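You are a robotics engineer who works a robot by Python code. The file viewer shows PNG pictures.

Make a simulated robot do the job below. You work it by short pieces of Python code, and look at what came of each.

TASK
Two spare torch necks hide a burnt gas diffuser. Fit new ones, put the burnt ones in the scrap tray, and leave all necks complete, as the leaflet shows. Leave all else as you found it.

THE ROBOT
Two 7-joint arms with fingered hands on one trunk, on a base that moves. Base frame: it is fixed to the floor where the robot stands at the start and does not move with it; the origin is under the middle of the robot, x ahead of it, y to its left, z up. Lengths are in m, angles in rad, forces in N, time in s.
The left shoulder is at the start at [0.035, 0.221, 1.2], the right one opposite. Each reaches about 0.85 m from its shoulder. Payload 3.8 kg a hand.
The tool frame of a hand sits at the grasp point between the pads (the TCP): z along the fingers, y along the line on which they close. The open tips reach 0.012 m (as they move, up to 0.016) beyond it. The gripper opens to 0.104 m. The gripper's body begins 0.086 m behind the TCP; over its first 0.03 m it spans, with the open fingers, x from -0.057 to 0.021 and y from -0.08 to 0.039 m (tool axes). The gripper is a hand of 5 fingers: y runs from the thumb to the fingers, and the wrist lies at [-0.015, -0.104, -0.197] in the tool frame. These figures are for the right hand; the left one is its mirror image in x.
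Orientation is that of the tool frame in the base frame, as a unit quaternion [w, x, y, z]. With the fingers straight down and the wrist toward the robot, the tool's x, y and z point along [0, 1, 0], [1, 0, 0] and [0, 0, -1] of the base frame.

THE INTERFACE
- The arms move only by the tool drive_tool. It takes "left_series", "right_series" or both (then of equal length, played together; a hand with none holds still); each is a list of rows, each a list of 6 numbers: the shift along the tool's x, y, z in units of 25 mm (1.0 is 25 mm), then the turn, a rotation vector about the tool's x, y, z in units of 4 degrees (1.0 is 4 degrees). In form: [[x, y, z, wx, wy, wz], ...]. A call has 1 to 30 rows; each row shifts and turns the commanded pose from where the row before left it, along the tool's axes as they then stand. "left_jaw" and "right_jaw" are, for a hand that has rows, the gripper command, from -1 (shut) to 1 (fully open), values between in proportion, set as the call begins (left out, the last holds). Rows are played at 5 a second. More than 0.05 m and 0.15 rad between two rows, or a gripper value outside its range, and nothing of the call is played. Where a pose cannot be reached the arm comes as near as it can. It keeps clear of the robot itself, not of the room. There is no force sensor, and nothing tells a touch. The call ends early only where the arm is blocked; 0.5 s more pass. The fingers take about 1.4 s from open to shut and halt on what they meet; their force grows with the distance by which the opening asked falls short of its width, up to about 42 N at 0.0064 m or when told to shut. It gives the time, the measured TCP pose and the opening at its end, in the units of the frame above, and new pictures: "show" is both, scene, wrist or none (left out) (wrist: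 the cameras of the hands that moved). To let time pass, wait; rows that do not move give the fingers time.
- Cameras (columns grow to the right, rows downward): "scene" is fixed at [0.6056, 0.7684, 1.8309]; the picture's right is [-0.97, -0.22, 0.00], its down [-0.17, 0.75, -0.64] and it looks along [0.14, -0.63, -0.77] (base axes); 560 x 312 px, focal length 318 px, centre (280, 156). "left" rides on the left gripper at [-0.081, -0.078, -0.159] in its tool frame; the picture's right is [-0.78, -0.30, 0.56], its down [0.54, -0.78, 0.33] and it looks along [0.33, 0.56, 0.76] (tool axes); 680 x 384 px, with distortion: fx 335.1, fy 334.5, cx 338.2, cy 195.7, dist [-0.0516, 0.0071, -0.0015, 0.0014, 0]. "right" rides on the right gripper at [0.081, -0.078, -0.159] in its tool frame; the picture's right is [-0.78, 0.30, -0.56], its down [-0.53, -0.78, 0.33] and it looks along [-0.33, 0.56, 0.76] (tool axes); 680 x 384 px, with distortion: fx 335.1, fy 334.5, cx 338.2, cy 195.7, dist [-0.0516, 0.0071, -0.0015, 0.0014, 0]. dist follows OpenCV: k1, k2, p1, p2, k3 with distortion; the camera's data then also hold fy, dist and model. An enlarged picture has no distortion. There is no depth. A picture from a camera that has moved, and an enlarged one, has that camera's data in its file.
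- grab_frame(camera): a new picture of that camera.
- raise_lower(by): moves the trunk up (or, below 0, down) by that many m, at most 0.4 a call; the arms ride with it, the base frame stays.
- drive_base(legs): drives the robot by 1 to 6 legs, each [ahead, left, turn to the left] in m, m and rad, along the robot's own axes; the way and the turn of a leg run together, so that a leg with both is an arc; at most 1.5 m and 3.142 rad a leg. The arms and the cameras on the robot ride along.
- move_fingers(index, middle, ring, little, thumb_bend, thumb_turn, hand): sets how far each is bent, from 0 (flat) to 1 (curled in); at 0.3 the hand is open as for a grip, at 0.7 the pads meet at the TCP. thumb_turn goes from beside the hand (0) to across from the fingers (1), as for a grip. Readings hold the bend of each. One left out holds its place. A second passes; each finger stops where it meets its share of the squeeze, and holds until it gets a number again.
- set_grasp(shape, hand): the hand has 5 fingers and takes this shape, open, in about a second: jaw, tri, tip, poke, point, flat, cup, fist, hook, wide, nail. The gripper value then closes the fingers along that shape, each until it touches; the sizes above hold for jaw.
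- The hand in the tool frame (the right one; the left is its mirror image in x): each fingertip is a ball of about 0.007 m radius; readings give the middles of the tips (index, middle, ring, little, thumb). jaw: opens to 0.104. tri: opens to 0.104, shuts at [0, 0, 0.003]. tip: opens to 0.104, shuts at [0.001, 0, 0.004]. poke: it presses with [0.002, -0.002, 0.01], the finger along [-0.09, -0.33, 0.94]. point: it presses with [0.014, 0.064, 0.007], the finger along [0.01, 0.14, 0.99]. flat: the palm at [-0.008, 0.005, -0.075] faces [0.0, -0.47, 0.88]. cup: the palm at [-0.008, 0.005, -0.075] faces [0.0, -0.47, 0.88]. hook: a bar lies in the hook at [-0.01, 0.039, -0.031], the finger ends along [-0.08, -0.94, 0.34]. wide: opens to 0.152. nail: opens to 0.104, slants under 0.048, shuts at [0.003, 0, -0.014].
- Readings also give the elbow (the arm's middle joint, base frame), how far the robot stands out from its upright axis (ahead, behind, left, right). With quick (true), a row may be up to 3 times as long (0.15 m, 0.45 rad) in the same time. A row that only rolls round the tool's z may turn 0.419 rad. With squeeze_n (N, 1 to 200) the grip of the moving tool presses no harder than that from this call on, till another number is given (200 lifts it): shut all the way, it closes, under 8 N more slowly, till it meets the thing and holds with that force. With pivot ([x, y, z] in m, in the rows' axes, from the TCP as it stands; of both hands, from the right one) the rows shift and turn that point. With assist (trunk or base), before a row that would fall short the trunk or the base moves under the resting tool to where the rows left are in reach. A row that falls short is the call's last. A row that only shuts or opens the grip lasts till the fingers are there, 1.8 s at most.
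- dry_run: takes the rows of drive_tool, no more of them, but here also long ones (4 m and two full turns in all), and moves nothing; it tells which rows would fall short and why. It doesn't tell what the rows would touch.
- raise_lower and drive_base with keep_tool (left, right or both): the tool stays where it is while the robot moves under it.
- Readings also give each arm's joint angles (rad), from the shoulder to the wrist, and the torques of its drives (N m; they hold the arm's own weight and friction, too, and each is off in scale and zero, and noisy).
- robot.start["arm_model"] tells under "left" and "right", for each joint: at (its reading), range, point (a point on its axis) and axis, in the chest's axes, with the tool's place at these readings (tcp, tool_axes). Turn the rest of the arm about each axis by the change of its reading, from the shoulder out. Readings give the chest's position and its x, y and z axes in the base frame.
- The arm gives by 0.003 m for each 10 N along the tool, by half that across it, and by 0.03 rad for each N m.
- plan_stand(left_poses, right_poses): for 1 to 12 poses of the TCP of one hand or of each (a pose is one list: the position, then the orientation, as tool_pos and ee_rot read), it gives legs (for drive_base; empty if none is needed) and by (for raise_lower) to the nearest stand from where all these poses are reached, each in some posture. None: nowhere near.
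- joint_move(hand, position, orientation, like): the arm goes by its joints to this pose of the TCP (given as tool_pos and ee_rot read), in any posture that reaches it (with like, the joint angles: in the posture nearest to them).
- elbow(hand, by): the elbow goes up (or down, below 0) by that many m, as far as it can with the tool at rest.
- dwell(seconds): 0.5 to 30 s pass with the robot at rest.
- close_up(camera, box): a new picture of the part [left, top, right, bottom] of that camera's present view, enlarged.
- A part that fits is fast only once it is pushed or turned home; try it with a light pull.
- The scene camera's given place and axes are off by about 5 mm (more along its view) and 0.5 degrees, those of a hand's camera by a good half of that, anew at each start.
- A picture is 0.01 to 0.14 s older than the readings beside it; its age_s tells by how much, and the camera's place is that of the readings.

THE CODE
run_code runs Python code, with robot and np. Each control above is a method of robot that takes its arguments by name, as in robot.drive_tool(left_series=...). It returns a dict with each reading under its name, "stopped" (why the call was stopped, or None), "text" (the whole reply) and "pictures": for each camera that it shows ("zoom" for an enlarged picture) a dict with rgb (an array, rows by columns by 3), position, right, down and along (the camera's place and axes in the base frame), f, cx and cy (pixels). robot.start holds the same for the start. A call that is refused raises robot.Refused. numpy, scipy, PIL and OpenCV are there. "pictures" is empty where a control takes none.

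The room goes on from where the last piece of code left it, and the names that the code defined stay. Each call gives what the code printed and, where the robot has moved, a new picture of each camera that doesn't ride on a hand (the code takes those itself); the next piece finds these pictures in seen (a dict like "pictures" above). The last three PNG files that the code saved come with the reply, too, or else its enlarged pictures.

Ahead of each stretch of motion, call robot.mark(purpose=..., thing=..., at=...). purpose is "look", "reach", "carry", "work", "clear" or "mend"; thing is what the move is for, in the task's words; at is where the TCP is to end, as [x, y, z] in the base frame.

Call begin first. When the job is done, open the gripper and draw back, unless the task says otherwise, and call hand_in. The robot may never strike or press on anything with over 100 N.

Request:
begin()

```text
The code runs in /workdir/runs/start0.
time: 0.0
left_tool_pos: [0.5798, -0.042, 1.1032]
left_ee_rot: [0.0, 0.706, 0.708, 0.0]
left_width: 0.1038
left_shape: jaw
left_bend: [0.3, 0.3, 0.3, 0.3, 0.3, 0.97]
left_fingertips: [[-0.006, 0.0578, 0.0024], [0.0113, 0.0589, 0.0038], [0.0279, 0.0601, 0.0007], [0.0427, 0.0574, -0.0186], [-0.0006, -0.0594, 0.0023]]
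left_joint angles: [1.531, 0.154, -1.103, 1.388, 0.761, -1.67, 1.005]
left_joint torques: [16.44, 0.49, 6.24, 1.12, -0.81, 0.32, -0.06]
left_elbow: [0.3264, 0.2377, 1.1776]
right_tool_pos: [0.3487, -0.4942, 1.0926]
right_ee_rot: [0.0, 0.707, 0.707, 0.0]
right_width: 0.1036
right_shape: jaw
right_bend: [0.3, 0.3, 0.3, 0.3, 0.3, 0.97]
right_fingertips: [[0.006, 0.0582, 0.0032], [-0.011, 0.0589, 0.0044], [-0.0282, 0.0584, -0.0001], [-0.0431, 0.0564, -0.0194], [-0.0005, -0.0585, 0.0018]]
right_joint angles: [0.089, 0.86, 0.885, 2.077, 1.119, -1.906, -0.077]
right_joint torques: [6.45, 8.85, 5.12, 1.51, 0.14, 0.97, -0.14]
right_elbow: [0.0561, -0.4579, 1.0262]
trunk travel left (down, up): [-0.275, 0.181]
robot x, y, heading: [0.0021, 0.0, 0.002]
stands out: [0.656, 0.316, 0.313, 0.556]
chest position: [-0.0041, -0.0008, 1.2045]
chest axes: [[0.9961, 0.0, -0.0879], [0.0, 1.0, 0.0001], [0.0879, -0.0001, 0.9961]]
at 0 s; pictures: scene
```

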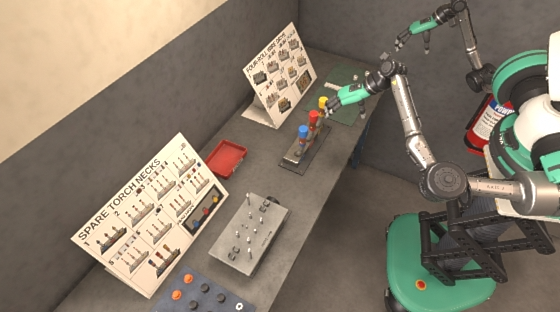

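```python
from PIL import Image
import json
def save(p,name):
    Image.fromarray(p['rgb']).save(name)
print(robot.start.keys())
r=robot.close_up(camera='scene',box=[65,125,240,305])
print(r['text']); print(r['pictures'].keys())
z=r['pictures']['zoom']; print({k:v for k,v in z.items() if k!='rgb'}, z['rgb'].shape)
save(z,'a.png')
r=robot.close_up(camera='scene',box=[140,180,310,312]); save(r['pictures']['zoom'],'b.png')
r=robot.close_up(camera='scene',box=[200,10,400,190]); save(r['pictures']['zoom'],'c.png')
```

```text
dict_keys(['stopped', 'text', 'time', 'left_tool_pos', 'left_ee_rot', 'left_width', 'left_shape', 'left_bend', 'left_fingertips', 'left_joint angles', 'left_joint torques', 'left_elbow', 'right_tool_pos', 'right_ee_rot', 'right_width', 'right_shape', 'right_bend', 'right_fingertips', 'right_joint angles', 'right_joint torques', 'right_elbow', 'trunk travel left (down, up)', 'robot x, y, heading', 'stands out', 'chest position', 'chest axes', 'pictures', 'arm_model'])
1.73 times; it has an f, cx and cy of its own
dict_keys(['zoom'])
{'position': array([0.6056, 0.7684, 1.8309]), 'right': array([-0.9744, -0.2246,  0.    ]), 'down': array([-0.1722,  0.7471, -0.642 ]), 'along': array([ 0.1442, -0.6256, -0.7667]), 'f': 551.4, 'cx': 485.3, 'cy': 53.7, 'age_s': 0.066} (312, 560, 3)
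at 0 s; pictures: a.png, b.png, c.png
```

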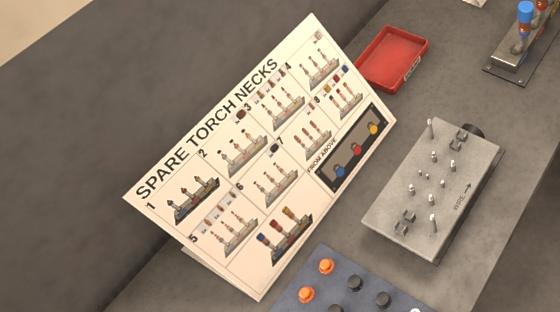

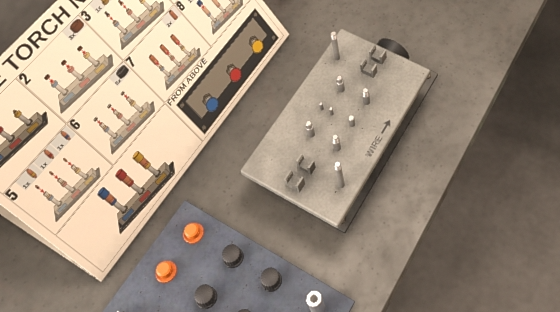

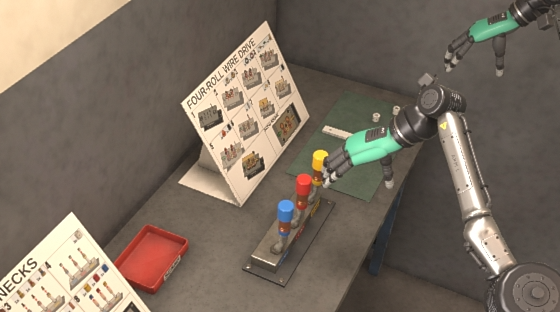

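```python
def zoom(cam,box,name,scale=2):
    r=robot.close_up(camera=cam,box=box); z=r['pictures']['zoom']
    im=Image.fromarray(z['rgb']); 
    if scale!=1: im=im.resize((int(im.width*scale),int(im.height*scale)),Image.LANCZOS)
    im.save(name); return z
z1=zoom('scene',[75,200,168,252],'a.png')
z2=zoom('scene',[120,155,213,207],'b.png')
z3=zoom('scene',[100,240,193,292],'c.png')
```

```text
at 0 s; pictures: a.png, b.png, c.png
```

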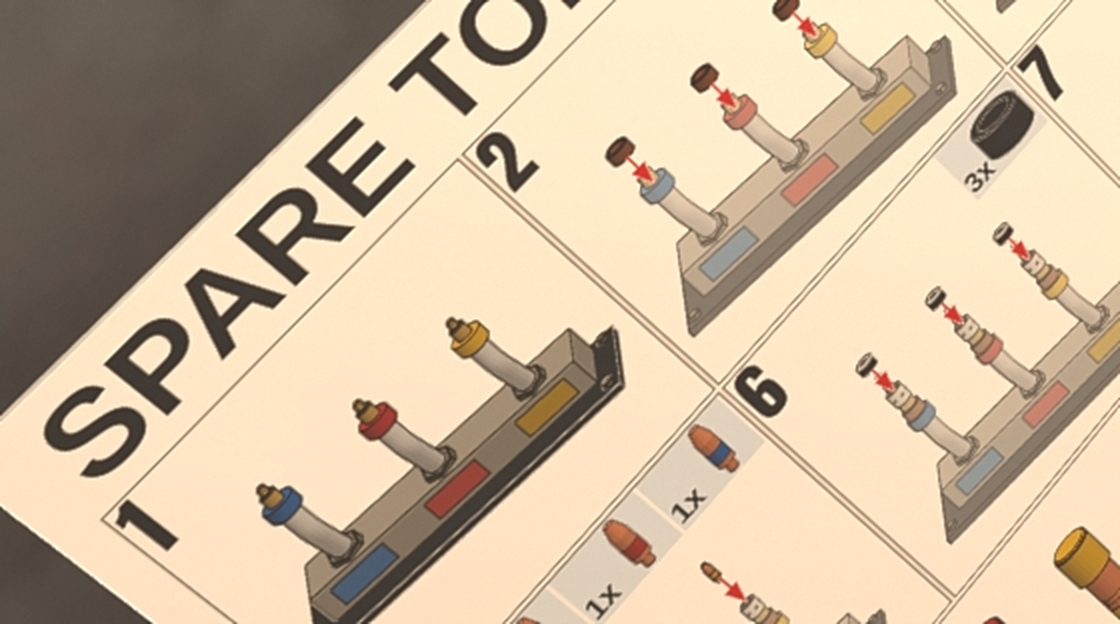

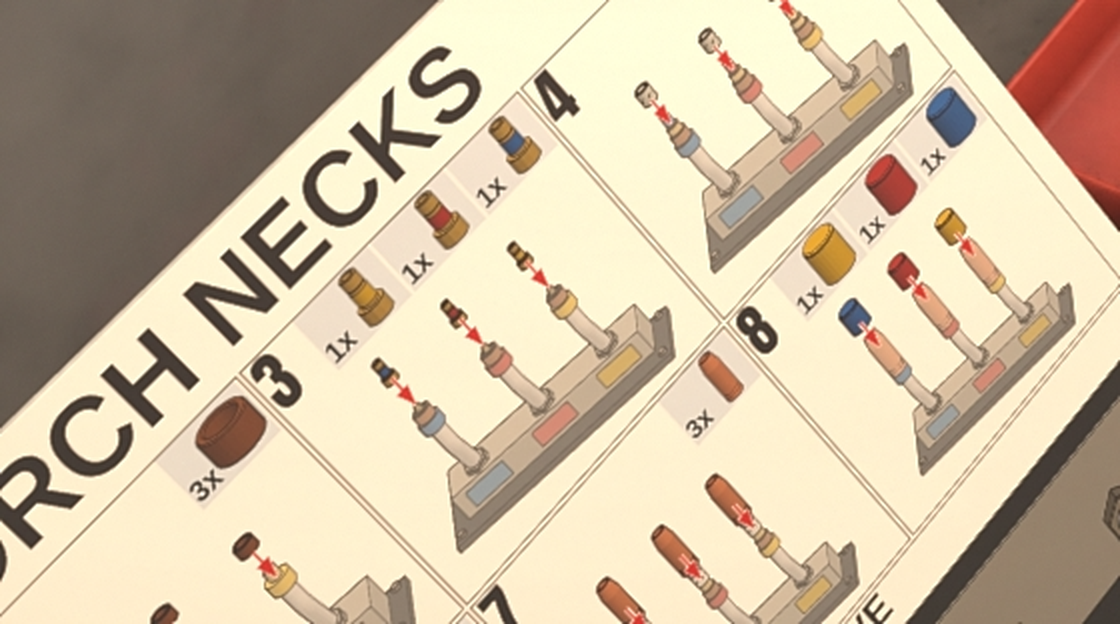

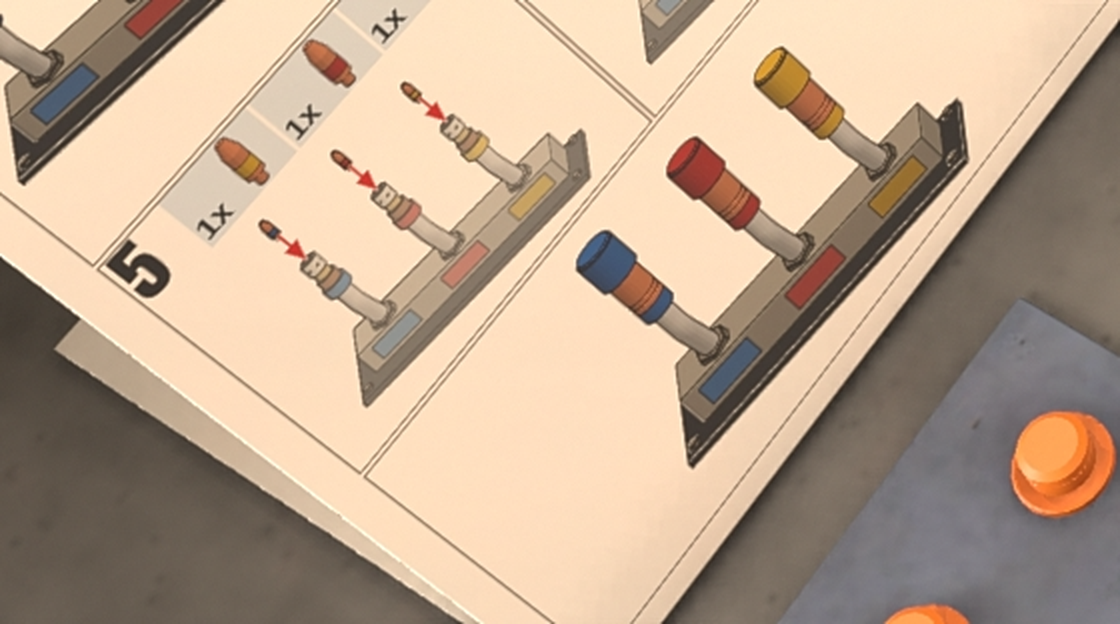

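```python
z1=zoom('scene',[150,128,243,180],'a.png')
z2=zoom('scene',[265,90,358,172],'b.png')
z3=zoom('scene',[305,55,398,127],'c.png')
```

```text
at 0 s; pictures: a.png, b.png, c.png
```

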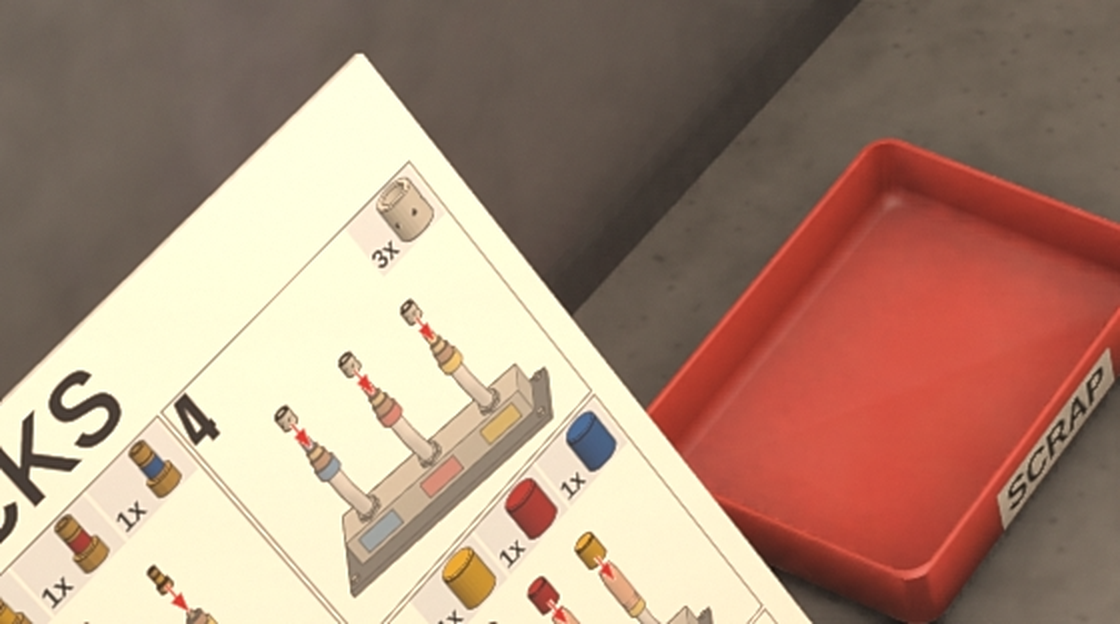

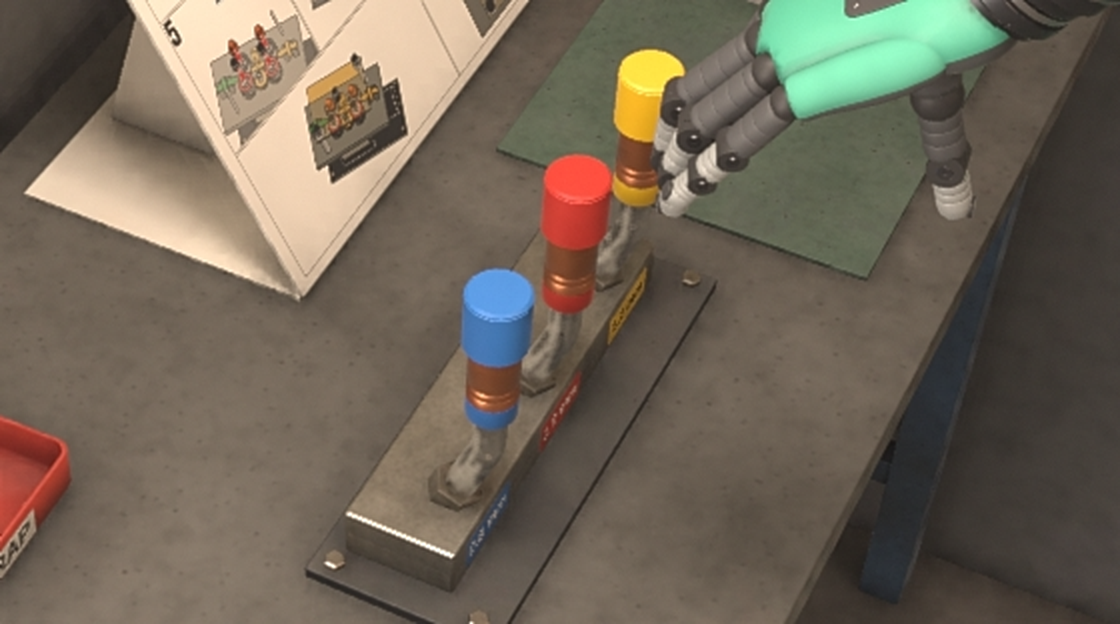

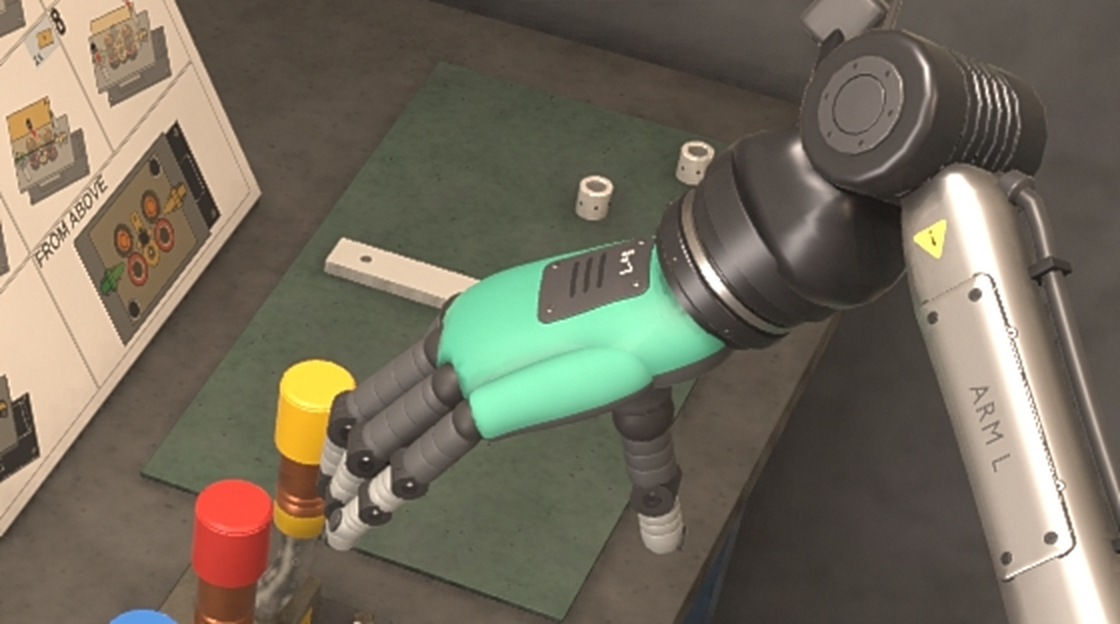

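```python
for c in ['left','right']:
    r=robot.grab_frame(camera=c); p=r['pictures'][c]; save(p,c+'.png'); print({k:v for k,v in p.items() if k!='rgb'})
z=zoom('scene',[150,170,243,240],'c.png')
print(robot.start['arm_model'])
```

```text
{'position': array([ 0.5032, -0.1238,  1.2619]), 'right': array([-0.2957, -0.7755, -0.5579]), 'down': array([-0.7771,  0.5349, -0.3318]), 'along': array([ 0.5557,  0.3354, -0.7607]), 'f': 335.1, 'cx': 338.2, 'cy': 195.7, 'fy': 334.5, 'dist': array([-0.0516,  0.0071, -0.0015,  0.0014,  0.    ]), 'model': 'radial', 'age_s': 0.032}
{'position': array([ 0.272 , -0.4121,  1.2522]), 'right': array([ 0.2958, -0.776 ,  0.5571]), 'down': array([-0.7773, -0.5345, -0.332 ]), 'along': array([ 0.5553, -0.3348, -0.7613]), 'f': 335.1, 'cx': 338.2, 'cy': 195.7, 'fy': 334.5, 'dist': array([-0.0516,  0.0071, -0.0015,  0.0014,  0.    ]), 'model': 'radial', 'age_s': 0.048}
{'left': {'at': [1.53118, 0.15289, -1.10357, 1.38754, 0.76149, -1.66941, 1.00531], 'range': [[-1.15192, 2.96706], [-0.40143, 2.56563], [-2.56563, 2.56563], [0.03491, 2.51327], [-2.86234, 2.86234], [-2.00713, 2.00713], [-3.00197, 3.00197]], 'point': [[0.0397, 0.1522, 0.0002], [0.0397, 0.2213, 0.0002], [0.1263, 0.2346, -0.0032], [0.3327, 0.2396, 0.002], [0.3953, 0.1606, 0.0436], [0.4691, -0.0267, 0.1396], [0.5059, -0.0266, 0.0988]], 'axis': [[0.0, -1.0, 0.0001], [0.0394, 0.0001, 0.9992], [-0.9876, -0.1522, 0.0389], [0.0334, -0.4453, -0.8948], [-0.331, 0.8398, -0.4303], [-0.6265, -0.5365, -0.5653], [-0.6696, -0.0006, 0.7427]], 'slides': [False, False, False, False, False, False, False], 'tcp': [0.5905, -0.0416, -0.0477], 'tool_axes': [[-0.001, 1.0, -0.0001], [0.9961, 0.001, 0.0878], [0.0878, 0.0, -0.9961]]}, 'right': {'at': [0.08849, 0.86045, 0.88436, 2.07729, 1.11806, -1.90642, -0.07767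], 'range': [[-1.15192, 2.96706], [-0.40143, 2.56563], [-2.56563, 2.56563], [0.03491, 2.51327], [-2.86234, 2.86234], [-2.00713, 2.00713], [-3.00197, 3.00197]], 'point': [[0.0397, -0.1519, 0.0003], [0.0397, -0.2209, 0.0003], [0.0448, -0.2874, -0.0566], [0.0737, -0.4573, -0.1704], [0.1338, -0.4918, -0.0862], [0.2405, -0.5081, 0.1089], [0.2774, -0.5081, 0.0681]], 'axis': [[0.0, -1.0, 0.0001], [-0.9961, 0.0, -0.0886], [0.0578, -0.7582, -0.6494], [-0.813, -0.4132, 0.4102], [0.4786, -0.0732, 0.875], [-0.0575, -0.997, -0.052], [0.6697, 0.0001, -0.7427]], 'slides': [False, False, False, False, False, False, False], 'tcp': [0.3619, -0.4931, -0.0784], 'tool_axes': [[-0.0001, 1.0, 0.0], [0.9961, 0.0001, 0.0879], [0.0879, 0.0, -0.9961]]}}
at 0 s; pictures: left.png, right.png, c.png
```

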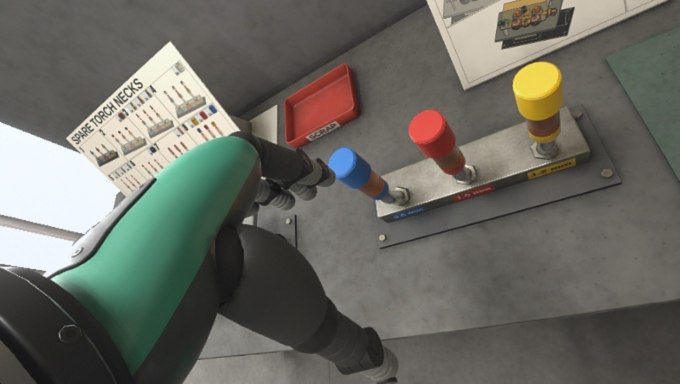

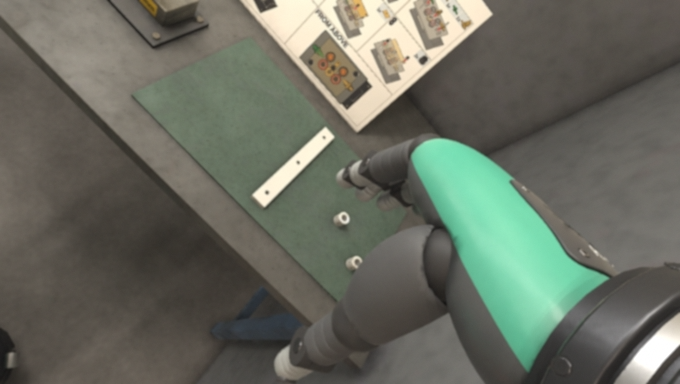

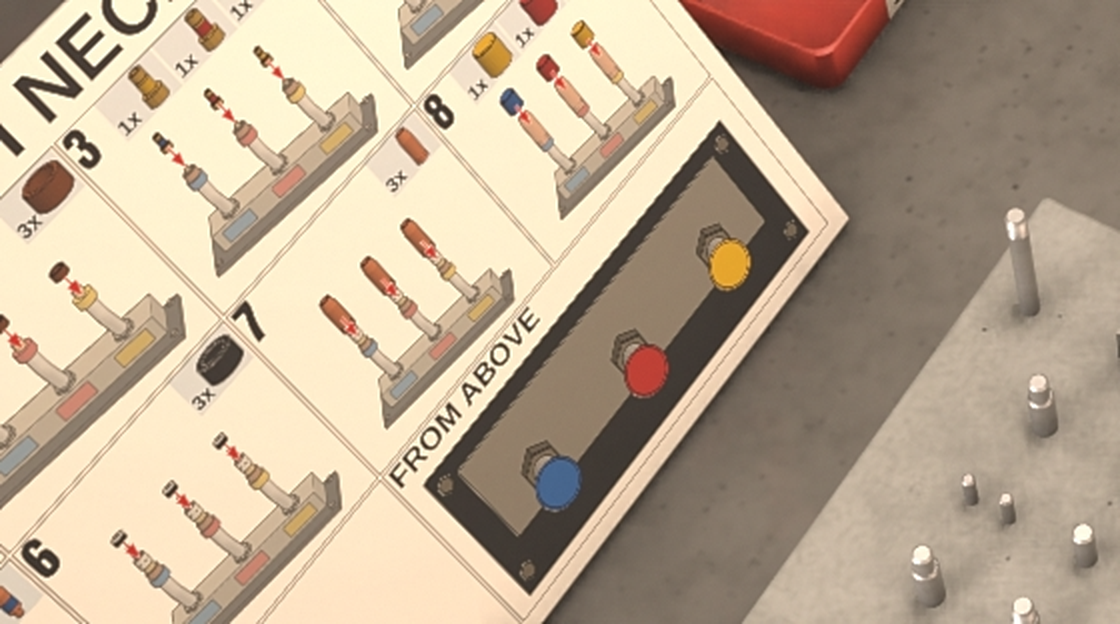

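```python
zL=zoom('left',[320,50,630,250],'a.png',scale=2)
zR=zoom('right',[230,110,400,290],'b.png',scale=2)
zL2=zoom('left',[60,30,260,200],'c.png',scale=2)
for z in (zL,zR): print({k:v for k,v in z.items() if k!='rgb'}, z['rgb'].shape)
```

```text
{'position': array([ 0.5032, -0.1238,  1.2619]), 'right': array([-0.2957, -0.7755, -0.5579]), 'down': array([-0.7771,  0.5349, -0.3318]), 'along': array([ 0.5557,  0.3354, -0.7607]), 'f': 618.2, 'cx': 76.6, 'cy': 279.8, 'age_s': 0.032} (385, 680, 3)
{'position': array([ 0.272 , -0.4121,  1.2522]), 'right': array([ 0.2958, -0.776 ,  0.5571]), 'down': array([-0.7773, -0.5345, -0.332 ]), 'along': array([ 0.5553, -0.3348, -0.7613]), 'f': 707.9, 'cx': 389.9, 'cy': 182.7, 'age_s': 0.048} (385, 680, 3)
at 0 s; pictures: a.png, b.png, c.png
```

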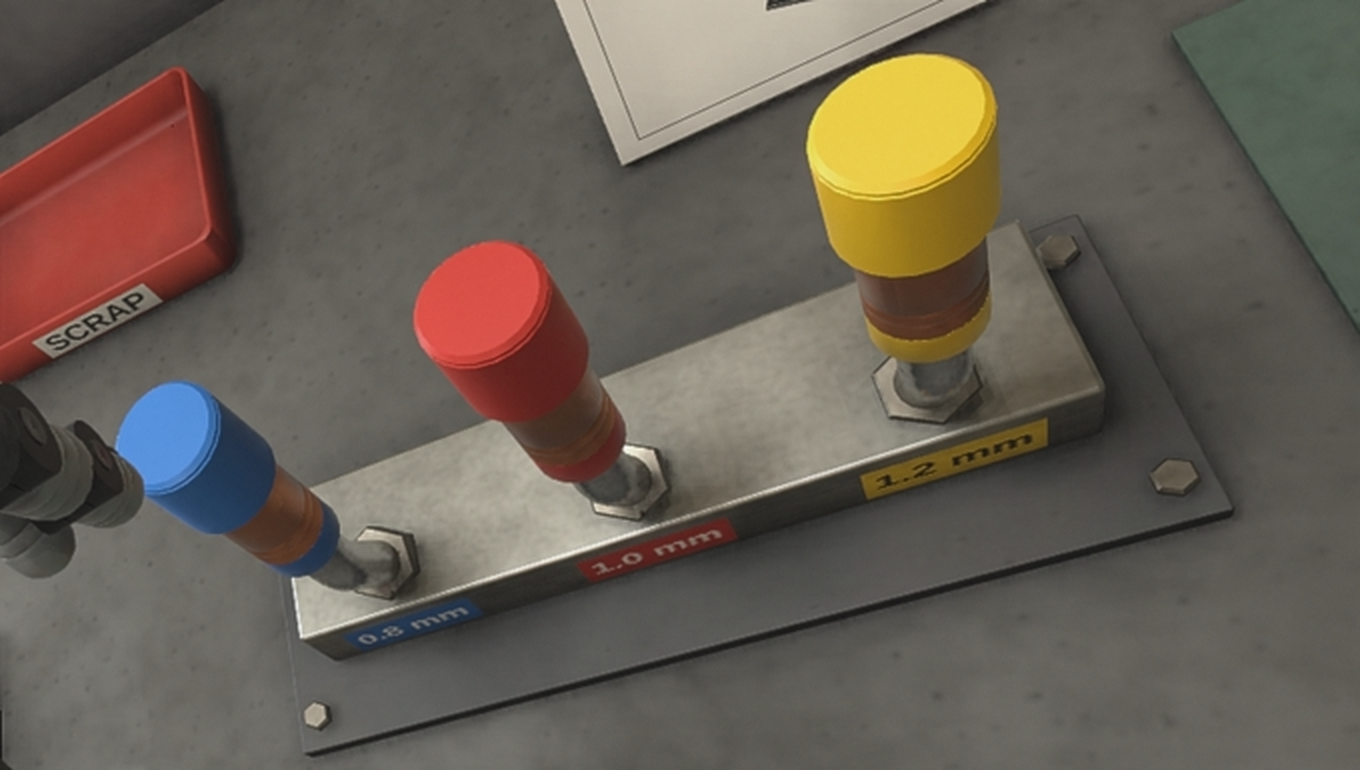

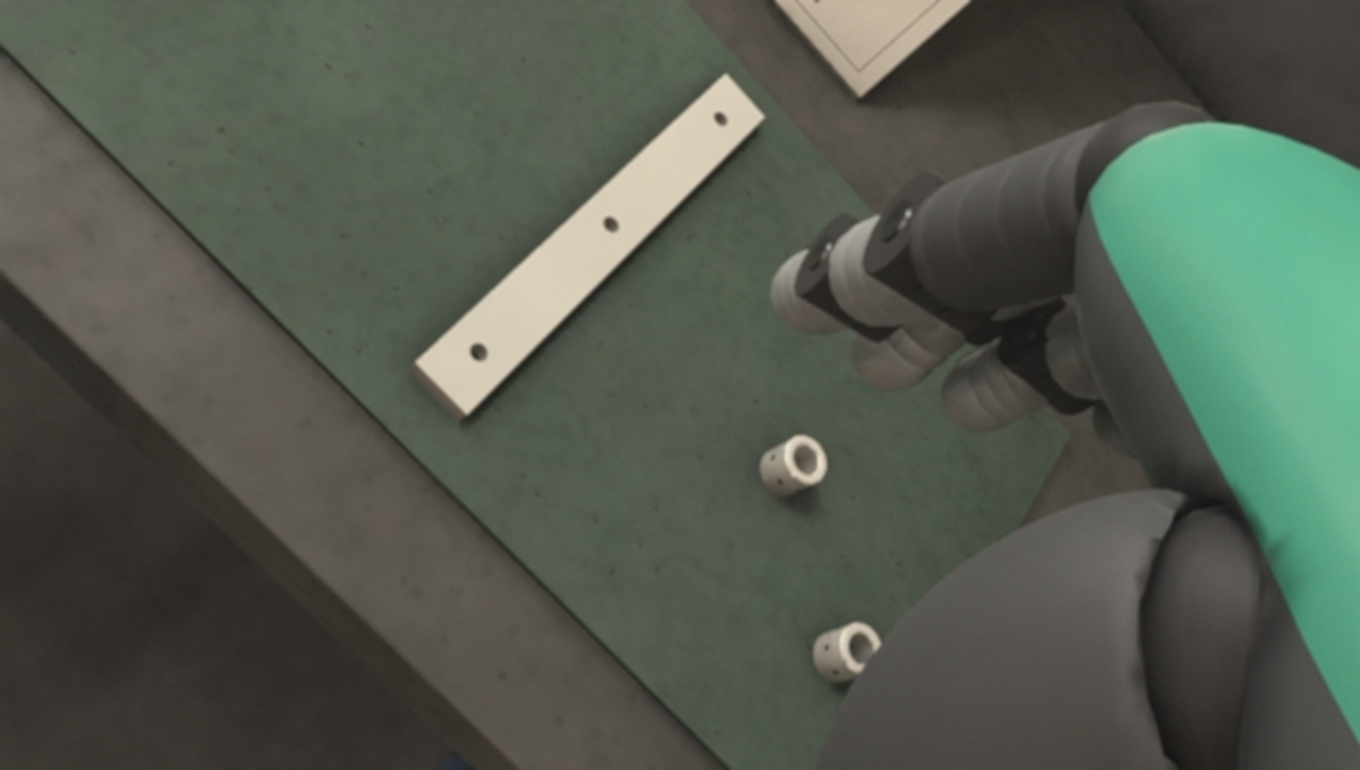

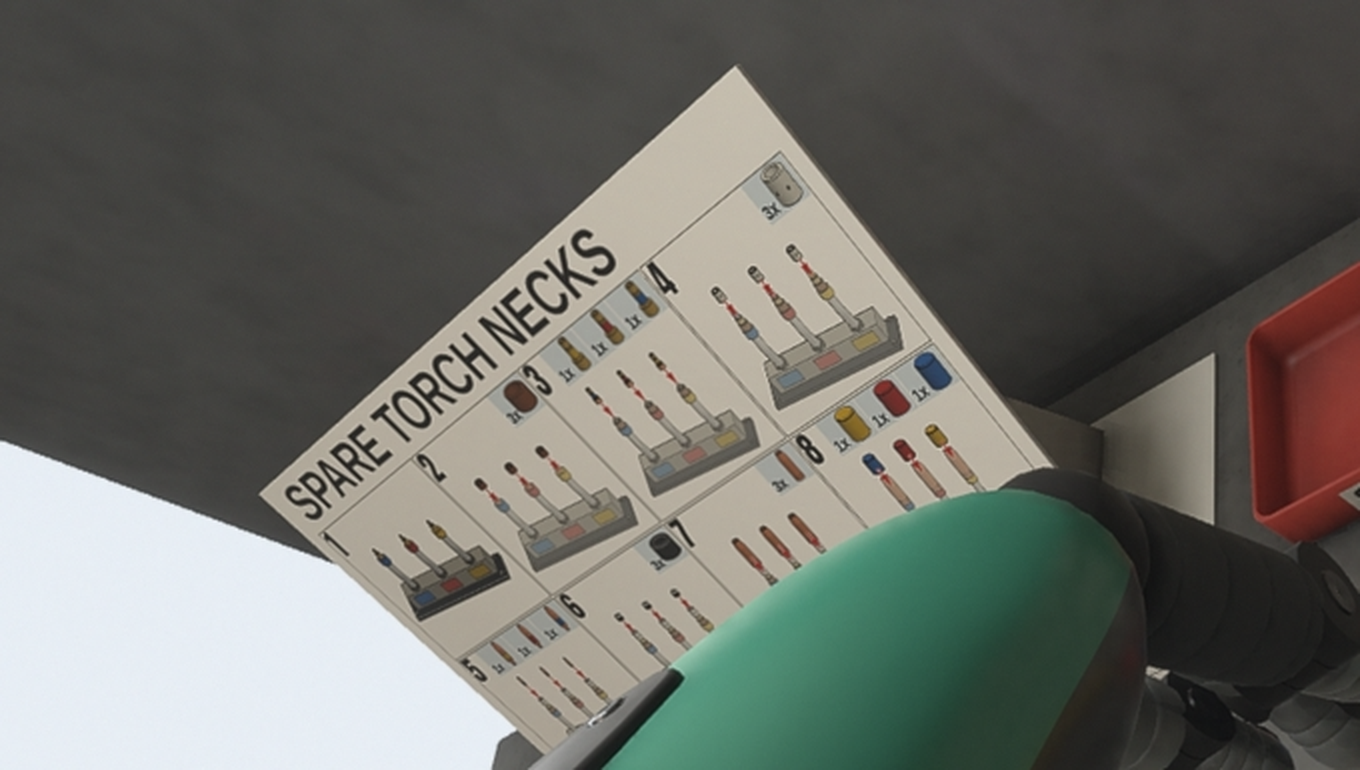

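```python
import cv2
from scipy.spatial.transform import Rotation as Rot
from scipy.optimize import least_squares
def ray(p,u,v,scale=1):
    if scale!=1: u=(u+0.5)/scale-0.5; v=(v+0.5)/scale-0.5
    if 'dist' in p and p['dist'] is not None:
        K=np.array([[p['f'],0,p['cx']],[0,p['fy'],p['cy']],[0,0,1]])
        x,y=cv2.undistortPoints(np.array([[[u,v]]],float),K,np.array(p['dist']))[0,0]
    else: x=(u-p['cx'])/p['f']; y=(v-p['cy'])/p['f']
    d=x*np.array(p['right'])+y*np.array(p['down'])+np.array(p['along'])
    return np.array(p['position']),d/np.linalg.norm(d)
def proj(p,X,scale=1):
    X=np.atleast_2d(X); d=X-p['position']; c=np.c_[d@p['right'],d@p['down'],d@p['along']]
    if 'dist' in p and p['dist'] is not None:
        K=np.array([[p['f'],0,p['cx']],[0,p['fy'],p['cy']],[0,0,1]])
        uv=cv2.projectPoints(c,np.zeros(3),np.zeros(3),K,np.array(p['dist']))[0][:,0]
    else: uv=np.c_[p['f']*c[:,0]/c[:,2]+p['cx'],p['f']*c[:,1]/c[:,2]+p['cy']]
    return (uv+0.5)*scale-0.5
def tri(rays):
    A=np.zeros((3,3));b=np.zeros(3)
    for o,d in rays:
        M=np.eye(3)-np.outer(d,d);A+=M;b+=M@o
    X=np.linalg.solve(A,b)
    return X,[float(np.linalg.norm(np.cross(X-o,d))) for o,d in rays]
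def onz(r,z):
    o,d=r; return o+d*(z-o[2])/d[2]
np.set_printoptions(precision=4,suppress=True,linewidth=150)
S1=zoom('scene',[255,115,348,178],'a.png')
S2=zoom('scene',[300,55,393,130],'b.png')
R1=zoom('right',[100,0,370,150],'c.png')
```

```text
at 0 s; pictures: a.png, b.png, c.png
```

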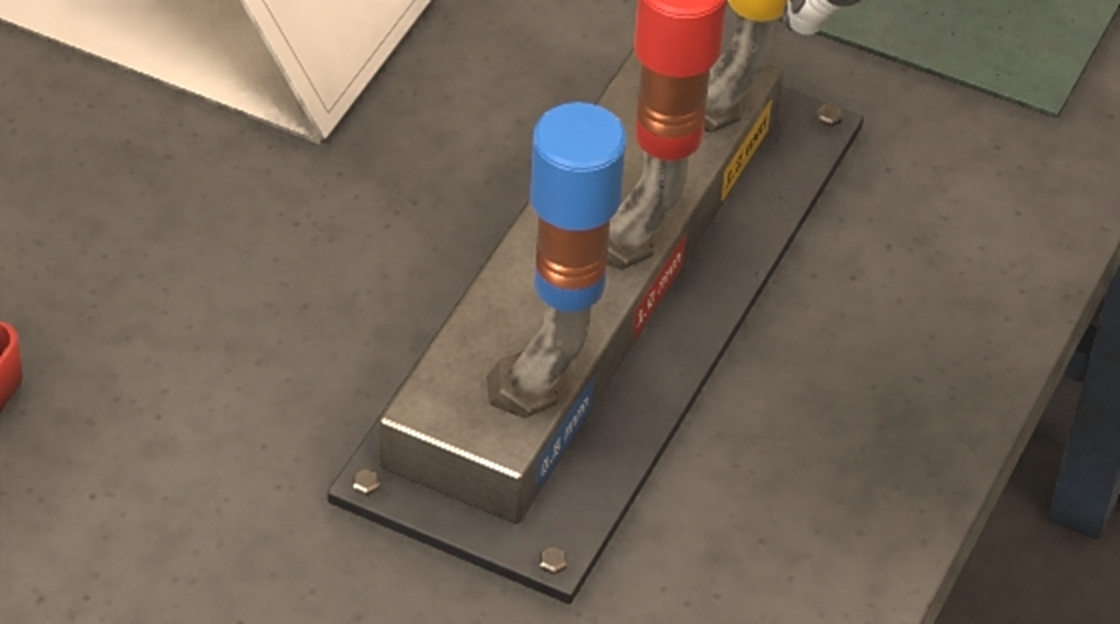

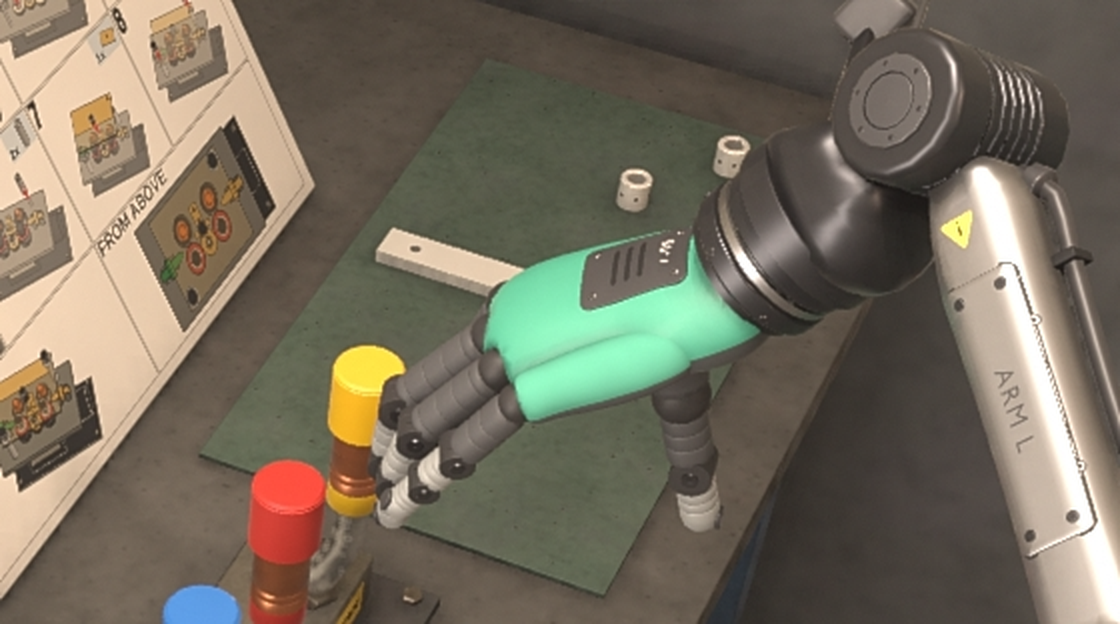

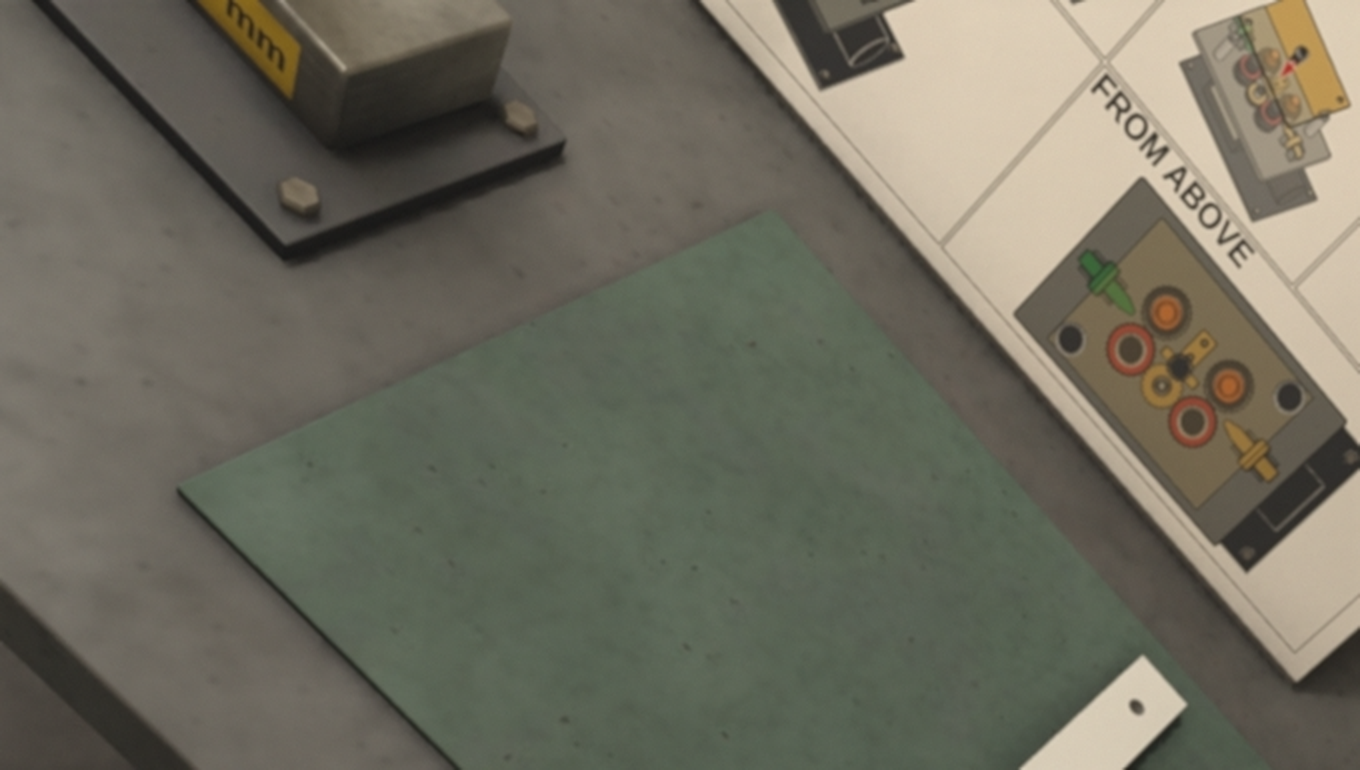

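```python
obs={
'bolt_nearR':[('S',S1,829,112),('L',zL,1175,476),('R',R1,298,193)],
'bolt_farR':[('L',zL,1059,249),('R',R1,521,115)],
'bolt_nearL':[('S',S1,553,557),('L',zL,316,715)],
'plate_nearR':[('S',S1,863,116),('L',zL,1233,510),('R',R1,285,247)],
'plate_nearL':[('S',S1,571,594),('L',zL,306,750)],
'plate_farR':[('L',zL,1079,215),('R',R1,565,141)],
'mat_farL':[('S',S2,200,455),('L',zL,1172,34),('R',R1,771,209)],
'mat_nearL':[('S',S2,604,592),('R',R1,178,488)],
'leaf_L':[('S',S1,324,138),('L',zL,623,164)],
'leaf_R':[('S',S2,315,186),('R',R1,1297,682)],
'blue':[('S',S1,579,133),('L',zL,167,437)],
'red':[('S',S2,288,484),('L',zL,482,303)],
'yellow':[('S',S2,368,368),('L',zL,901,122)],
'hole_far':[('S',S2,415,248),('R',zR,720,119)],
'd1':[('S',S2,636,176),('R',zR,805,459)],
'd2':[('S',S2,733,143),('R',zR,861,648)],
'strip_c':[('S',S2,392,228),('R',zR,764,117)],
'strip_c2':[('S',S2,376,252),('R',zR,726,73)],
}
for k,v in obs.items():
    X,e=tri([ray(p,u,w,2) for c,p,u,w in v]); print(k,X,np.array(e))
```

```text
bolt_nearR [ 0.6244 -0.2467  0.8433] [0.0044 0.007  0.0045]
bolt_farR [ 0.7134 -0.2679  0.8305] [0.0024 0.0024]
bolt_nearL [0.6985 0.0197 0.8462] [0.0037 0.0037]
plate_nearR [ 0.6098 -0.2525  0.8382] [0.0048 0.0075 0.0045]
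plate_nearL [0.6897 0.0313 0.8405] [0.0047 0.0047]
plate_farR [ 0.7222 -0.2802  0.8255] [0.0028 0.0028]
mat_farL [ 0.7526 -0.3376  0.8343] [0.0042 0.0062 0.0049]
mat_nearL [ 0.5218 -0.2803  0.8381] [0.0006 0.0006]
leaf_L [ 0.8368 -0.1863  0.8433] [0.0009 0.0009]
leaf_R [ 0.7226 -0.5872  0.8406] [0.0049 0.0049]
blue [ 0.7059 -0.0348  1.0242] [0.0012 0.0012]
red [ 0.6816 -0.1186  1.027 ] [0.0003 0.0003]
yellow [ 0.6571 -0.2     1.031 ] [0.0003 0.0003]
hole_far [ 0.6544 -0.5311  0.8481] [0.0046 0.0046]
d1 [ 0.5326 -0.6084  0.8643] [0.005 0.005]
d2 [ 0.478  -0.6506  0.8677] [0.0046 0.0046]
strip_c [ 0.6704 -0.5477  0.8475] [0.0046 0.0046]
strip_c2 [ 0.6771 -0.5251  0.8465] [0.0038 0.0038]
at 0 s; pictures: none, as the robot has not moved
```

```python
def corr(p,c):
    # c: 6-vector in camera axes (dpos, drot)
    Rm=np.c_[p['right'],p['down'],p['along']]
    U,_,Vt=np.linalg.svd(Rm); Rm=U@Vt
    q=dict(p); q['position']=np.array(p['position'])+Rm@c[:3]
    R2=Rm@Rot.from_rotvec(c[3:]).as_matrix()
    q['right'],q['down'],q['along']=R2[:,0],R2[:,1],R2[:,2]
    return q
names=list(obs)
X0=np.array([tri([ray(p,u,w,2) for c,p,u,w in obs[k]])[0] for k in names])
ci={'S':0,'L':1,'R':2}
groups=[['bolt_nearR','bolt_farR','bolt_nearL'],['plate_nearR','plate_nearL','plate_farR'],['mat_farL','mat_nearL'],['leaf_L','leaf_R'],['blue','red','yellow'],['d1','d2'],['hole_far','strip_c','strip_c2']]
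def res(x):
    C=x[:18].reshape(3,6); X=x[18:].reshape(-1,3); r=[]
    for i,k in enumerate(names):
        for c,p,u,w in obs[k]:
            r+=list((proj(corr(p,C[ci[c]]),X[i],2)[0]-[u,w])/2.0)
    r+=list(C[0]/np.array([.004,.004,.008,.006,.006,.006]))
    r+=list(C[1]/np.array([.003,.003,.004,.005,.005,.005]))
    r+=list(C[2]/np.array([.003,.003,.004,.005,.005,.005]))
    for g in groups:
        zs=np.array([X[names.index(k),2] for k in g]); r+=list((zs-zs.mean())/0.0005)
    return np.array(r)
s=least_squares(res,np.r_[np.zeros(18),X0.ravel()],x_scale=0.003)
C=s.x[:18].reshape(3,6); print(C, s.cost)
for k,X in zip(names,s.x[18:].reshape(-1,3)): print(k,X)
print(res(s.x).round(1))
```

```text
[[-0.0016  0.0016  0.0042 -0.0046 -0.0069  0.0083]
 [ 0.0004  0.0013 -0.0011 -0.0042  0.0008  0.0001]
 [ 0.0014 -0.0006 -0.0005  0.001   0.001   0.0002]] 5.166681497008325
bolt_nearR [ 0.6304 -0.2452  0.8329]
bolt_farR [ 0.7112 -0.2679  0.8329]
bolt_nearL [0.705  0.024  0.8329]
plate_nearR [ 0.6159 -0.2511  0.8275]
plate_nearL [0.696  0.0358 0.8276]
plate_farR [ 0.72   -0.2802  0.8276]
mat_farL [ 0.7605 -0.3379  0.8242]
mat_nearL [ 0.5315 -0.276   0.8244]
leaf_L [ 0.8472 -0.188   0.8267]
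leaf_R [ 0.7344 -0.5907  0.8268]
blue [ 0.713  -0.0308  1.0137]
red [ 0.6891 -0.1178  1.0136]
yellow [ 0.6655 -0.2048  1.0137]
hole_far [ 0.6658 -0.5337  0.8334]
d1 [ 0.543  -0.616   0.8448]
d2 [ 0.4878 -0.6626  0.8448]
strip_c [ 0.6818 -0.5505  0.8333]
strip_c2 [ 0.6884 -0.5272  0.8333]
[ 0.3 -0.1 -0.2 -0.   0.1  0.   0.  -0.1 -0.1  0.   0.1  0.2  0.1 -0.2 -0.2  0.1  0.3 -0.2 -0.2 -0.2 -0.6 -0.4  0.1  0.7 -0.1  0.5  0.5  0.  -0.1
 -0.3  0.1 -0.1 -0.2 -0.2 -0.2  0.3  0.   0.1  0.2 -0.2 -0.2 -0.1 -0.3  0.1 -0.1  0.2  0.1  0.3  0.1 -0.1  0.3  0.2 -0.1 -0.2 -0.1 -0.3 -0.   0.1
 -0.   0.4  0.2  0.   0.2  0.4  0.3 -0.1  0.   0.   0.  -0.   0.   0.1  0.1 -0.  -0.1 -0.7 -0.4  0.  -0.4  0.4  0.5 -0.8 -1.2  1.4  0.1  0.4 -0.3
 -0.8  0.2  0.   0.5 -0.2 -0.1  0.2  0.2  0.  -0.  -0.   0.1 -0.1 -0.   0.1 -0.2  0.2 -0.1  0.1  0.1 -0.1 -0.  -0.   0.   0.1  0.  -0.1]
at 0 s; pictures: none, as the robot has not moved
```

```python
CAL={'scene':C[0].copy(),'left':C[1].copy(),'right':C[2].copy()}
def Z(cam,box):
    z=robot.close_up(camera=cam,box=[int(round(b)) for b in box])['pictures']['zoom']; q=corr(z,CAL[cam]); q['raw']={k:v for k,v in z.items() if k!='rgb'}; q['cam']=cam; return q
def G(cam):
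    z=robot.grab_frame(camera=cam)['pictures'][cam]; q=corr(z,CAL[cam]); q['raw']={k:v for k,v in z.items() if k!='rgb'}; q['cam']=cam; return q
def circ(c,r,n=72,ax=None):
    t=np.linspace(0,2*np.pi,n+1)
    a,b=np.array([1.,0,0]),np.array([0,1.,0])
    if ax is not None:
        ax=np.array(ax,float)/np.linalg.norm(ax); a=np.cross(ax,[0,1,0.1]);a/=np.linalg.norm(a);b=np.cross(ax,a)
    return np.array(c)+r*(np.outer(np.cos(t),a)+np.outer(np.sin(t),b))
def show(p,name,curves=(),pts=(),scale=2,col=(0,255,0)):
    im=cv2.resize(p['rgb'],None,fx=scale,fy=scale,interpolation=cv2.INTER_CUBIC).copy()
    for c in curves:
        uv=proj(p,c,scale); cv2.polylines(im,[(uv*16).astype(np.int32)],False,col,1,cv2.LINE_AA,4)
    for X in pts:
        u,v=proj(p,X,scale)[0]; cv2.drawMarker(im,(int(round(u)),int(round(v))),(255,0,255),cv2.MARKER_CROSS,12,1)
    Image.fromarray(im).save(name)
def ZW(cam,X,half,base=None):
    # zoom around world point X, half width in metres
    b=base or G(cam); u,v=proj(b,X)[0]; d=(np.array(X)-b['position'])@b['along']; h=b['f']*half/d
    W,H=b['rgb'].shape[1],b['rgb'].shape[0]; hv=h*H/W
    return Z(cam,[max(0,u-h),max(0,v-hv),min(W,u+h),min(H,v+hv)])
N={'blue':np.array([0.713,-0.0308]),'red':np.array([0.6891,-0.1178]),'yellow':np.array([0.6655,-0.2048])}
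def stack(xy,L): return [circ([xy[0],xy[1],z],r) for z,r in L]
L=[(1.0137,0.015),(0.9817,0.016),(0.945,0.0125),(0.935,0.0125)]
p=ZW('scene',[*N['red'],0.96],0.17); show(p,'a.png',stack(N['blue'],L)+stack(N['red'],L))
p=ZW('left',[*N['red'],0.97],0.14); show(p,'b.png',stack(N['blue'],L)+stack(N['red'],L)+stack(N['yellow'],L))
pt=Z('scene',[180,130,273,182]); show(pt,'c.png')
```

```text
at 0 s; pictures: a.png, b.png, c.png
```

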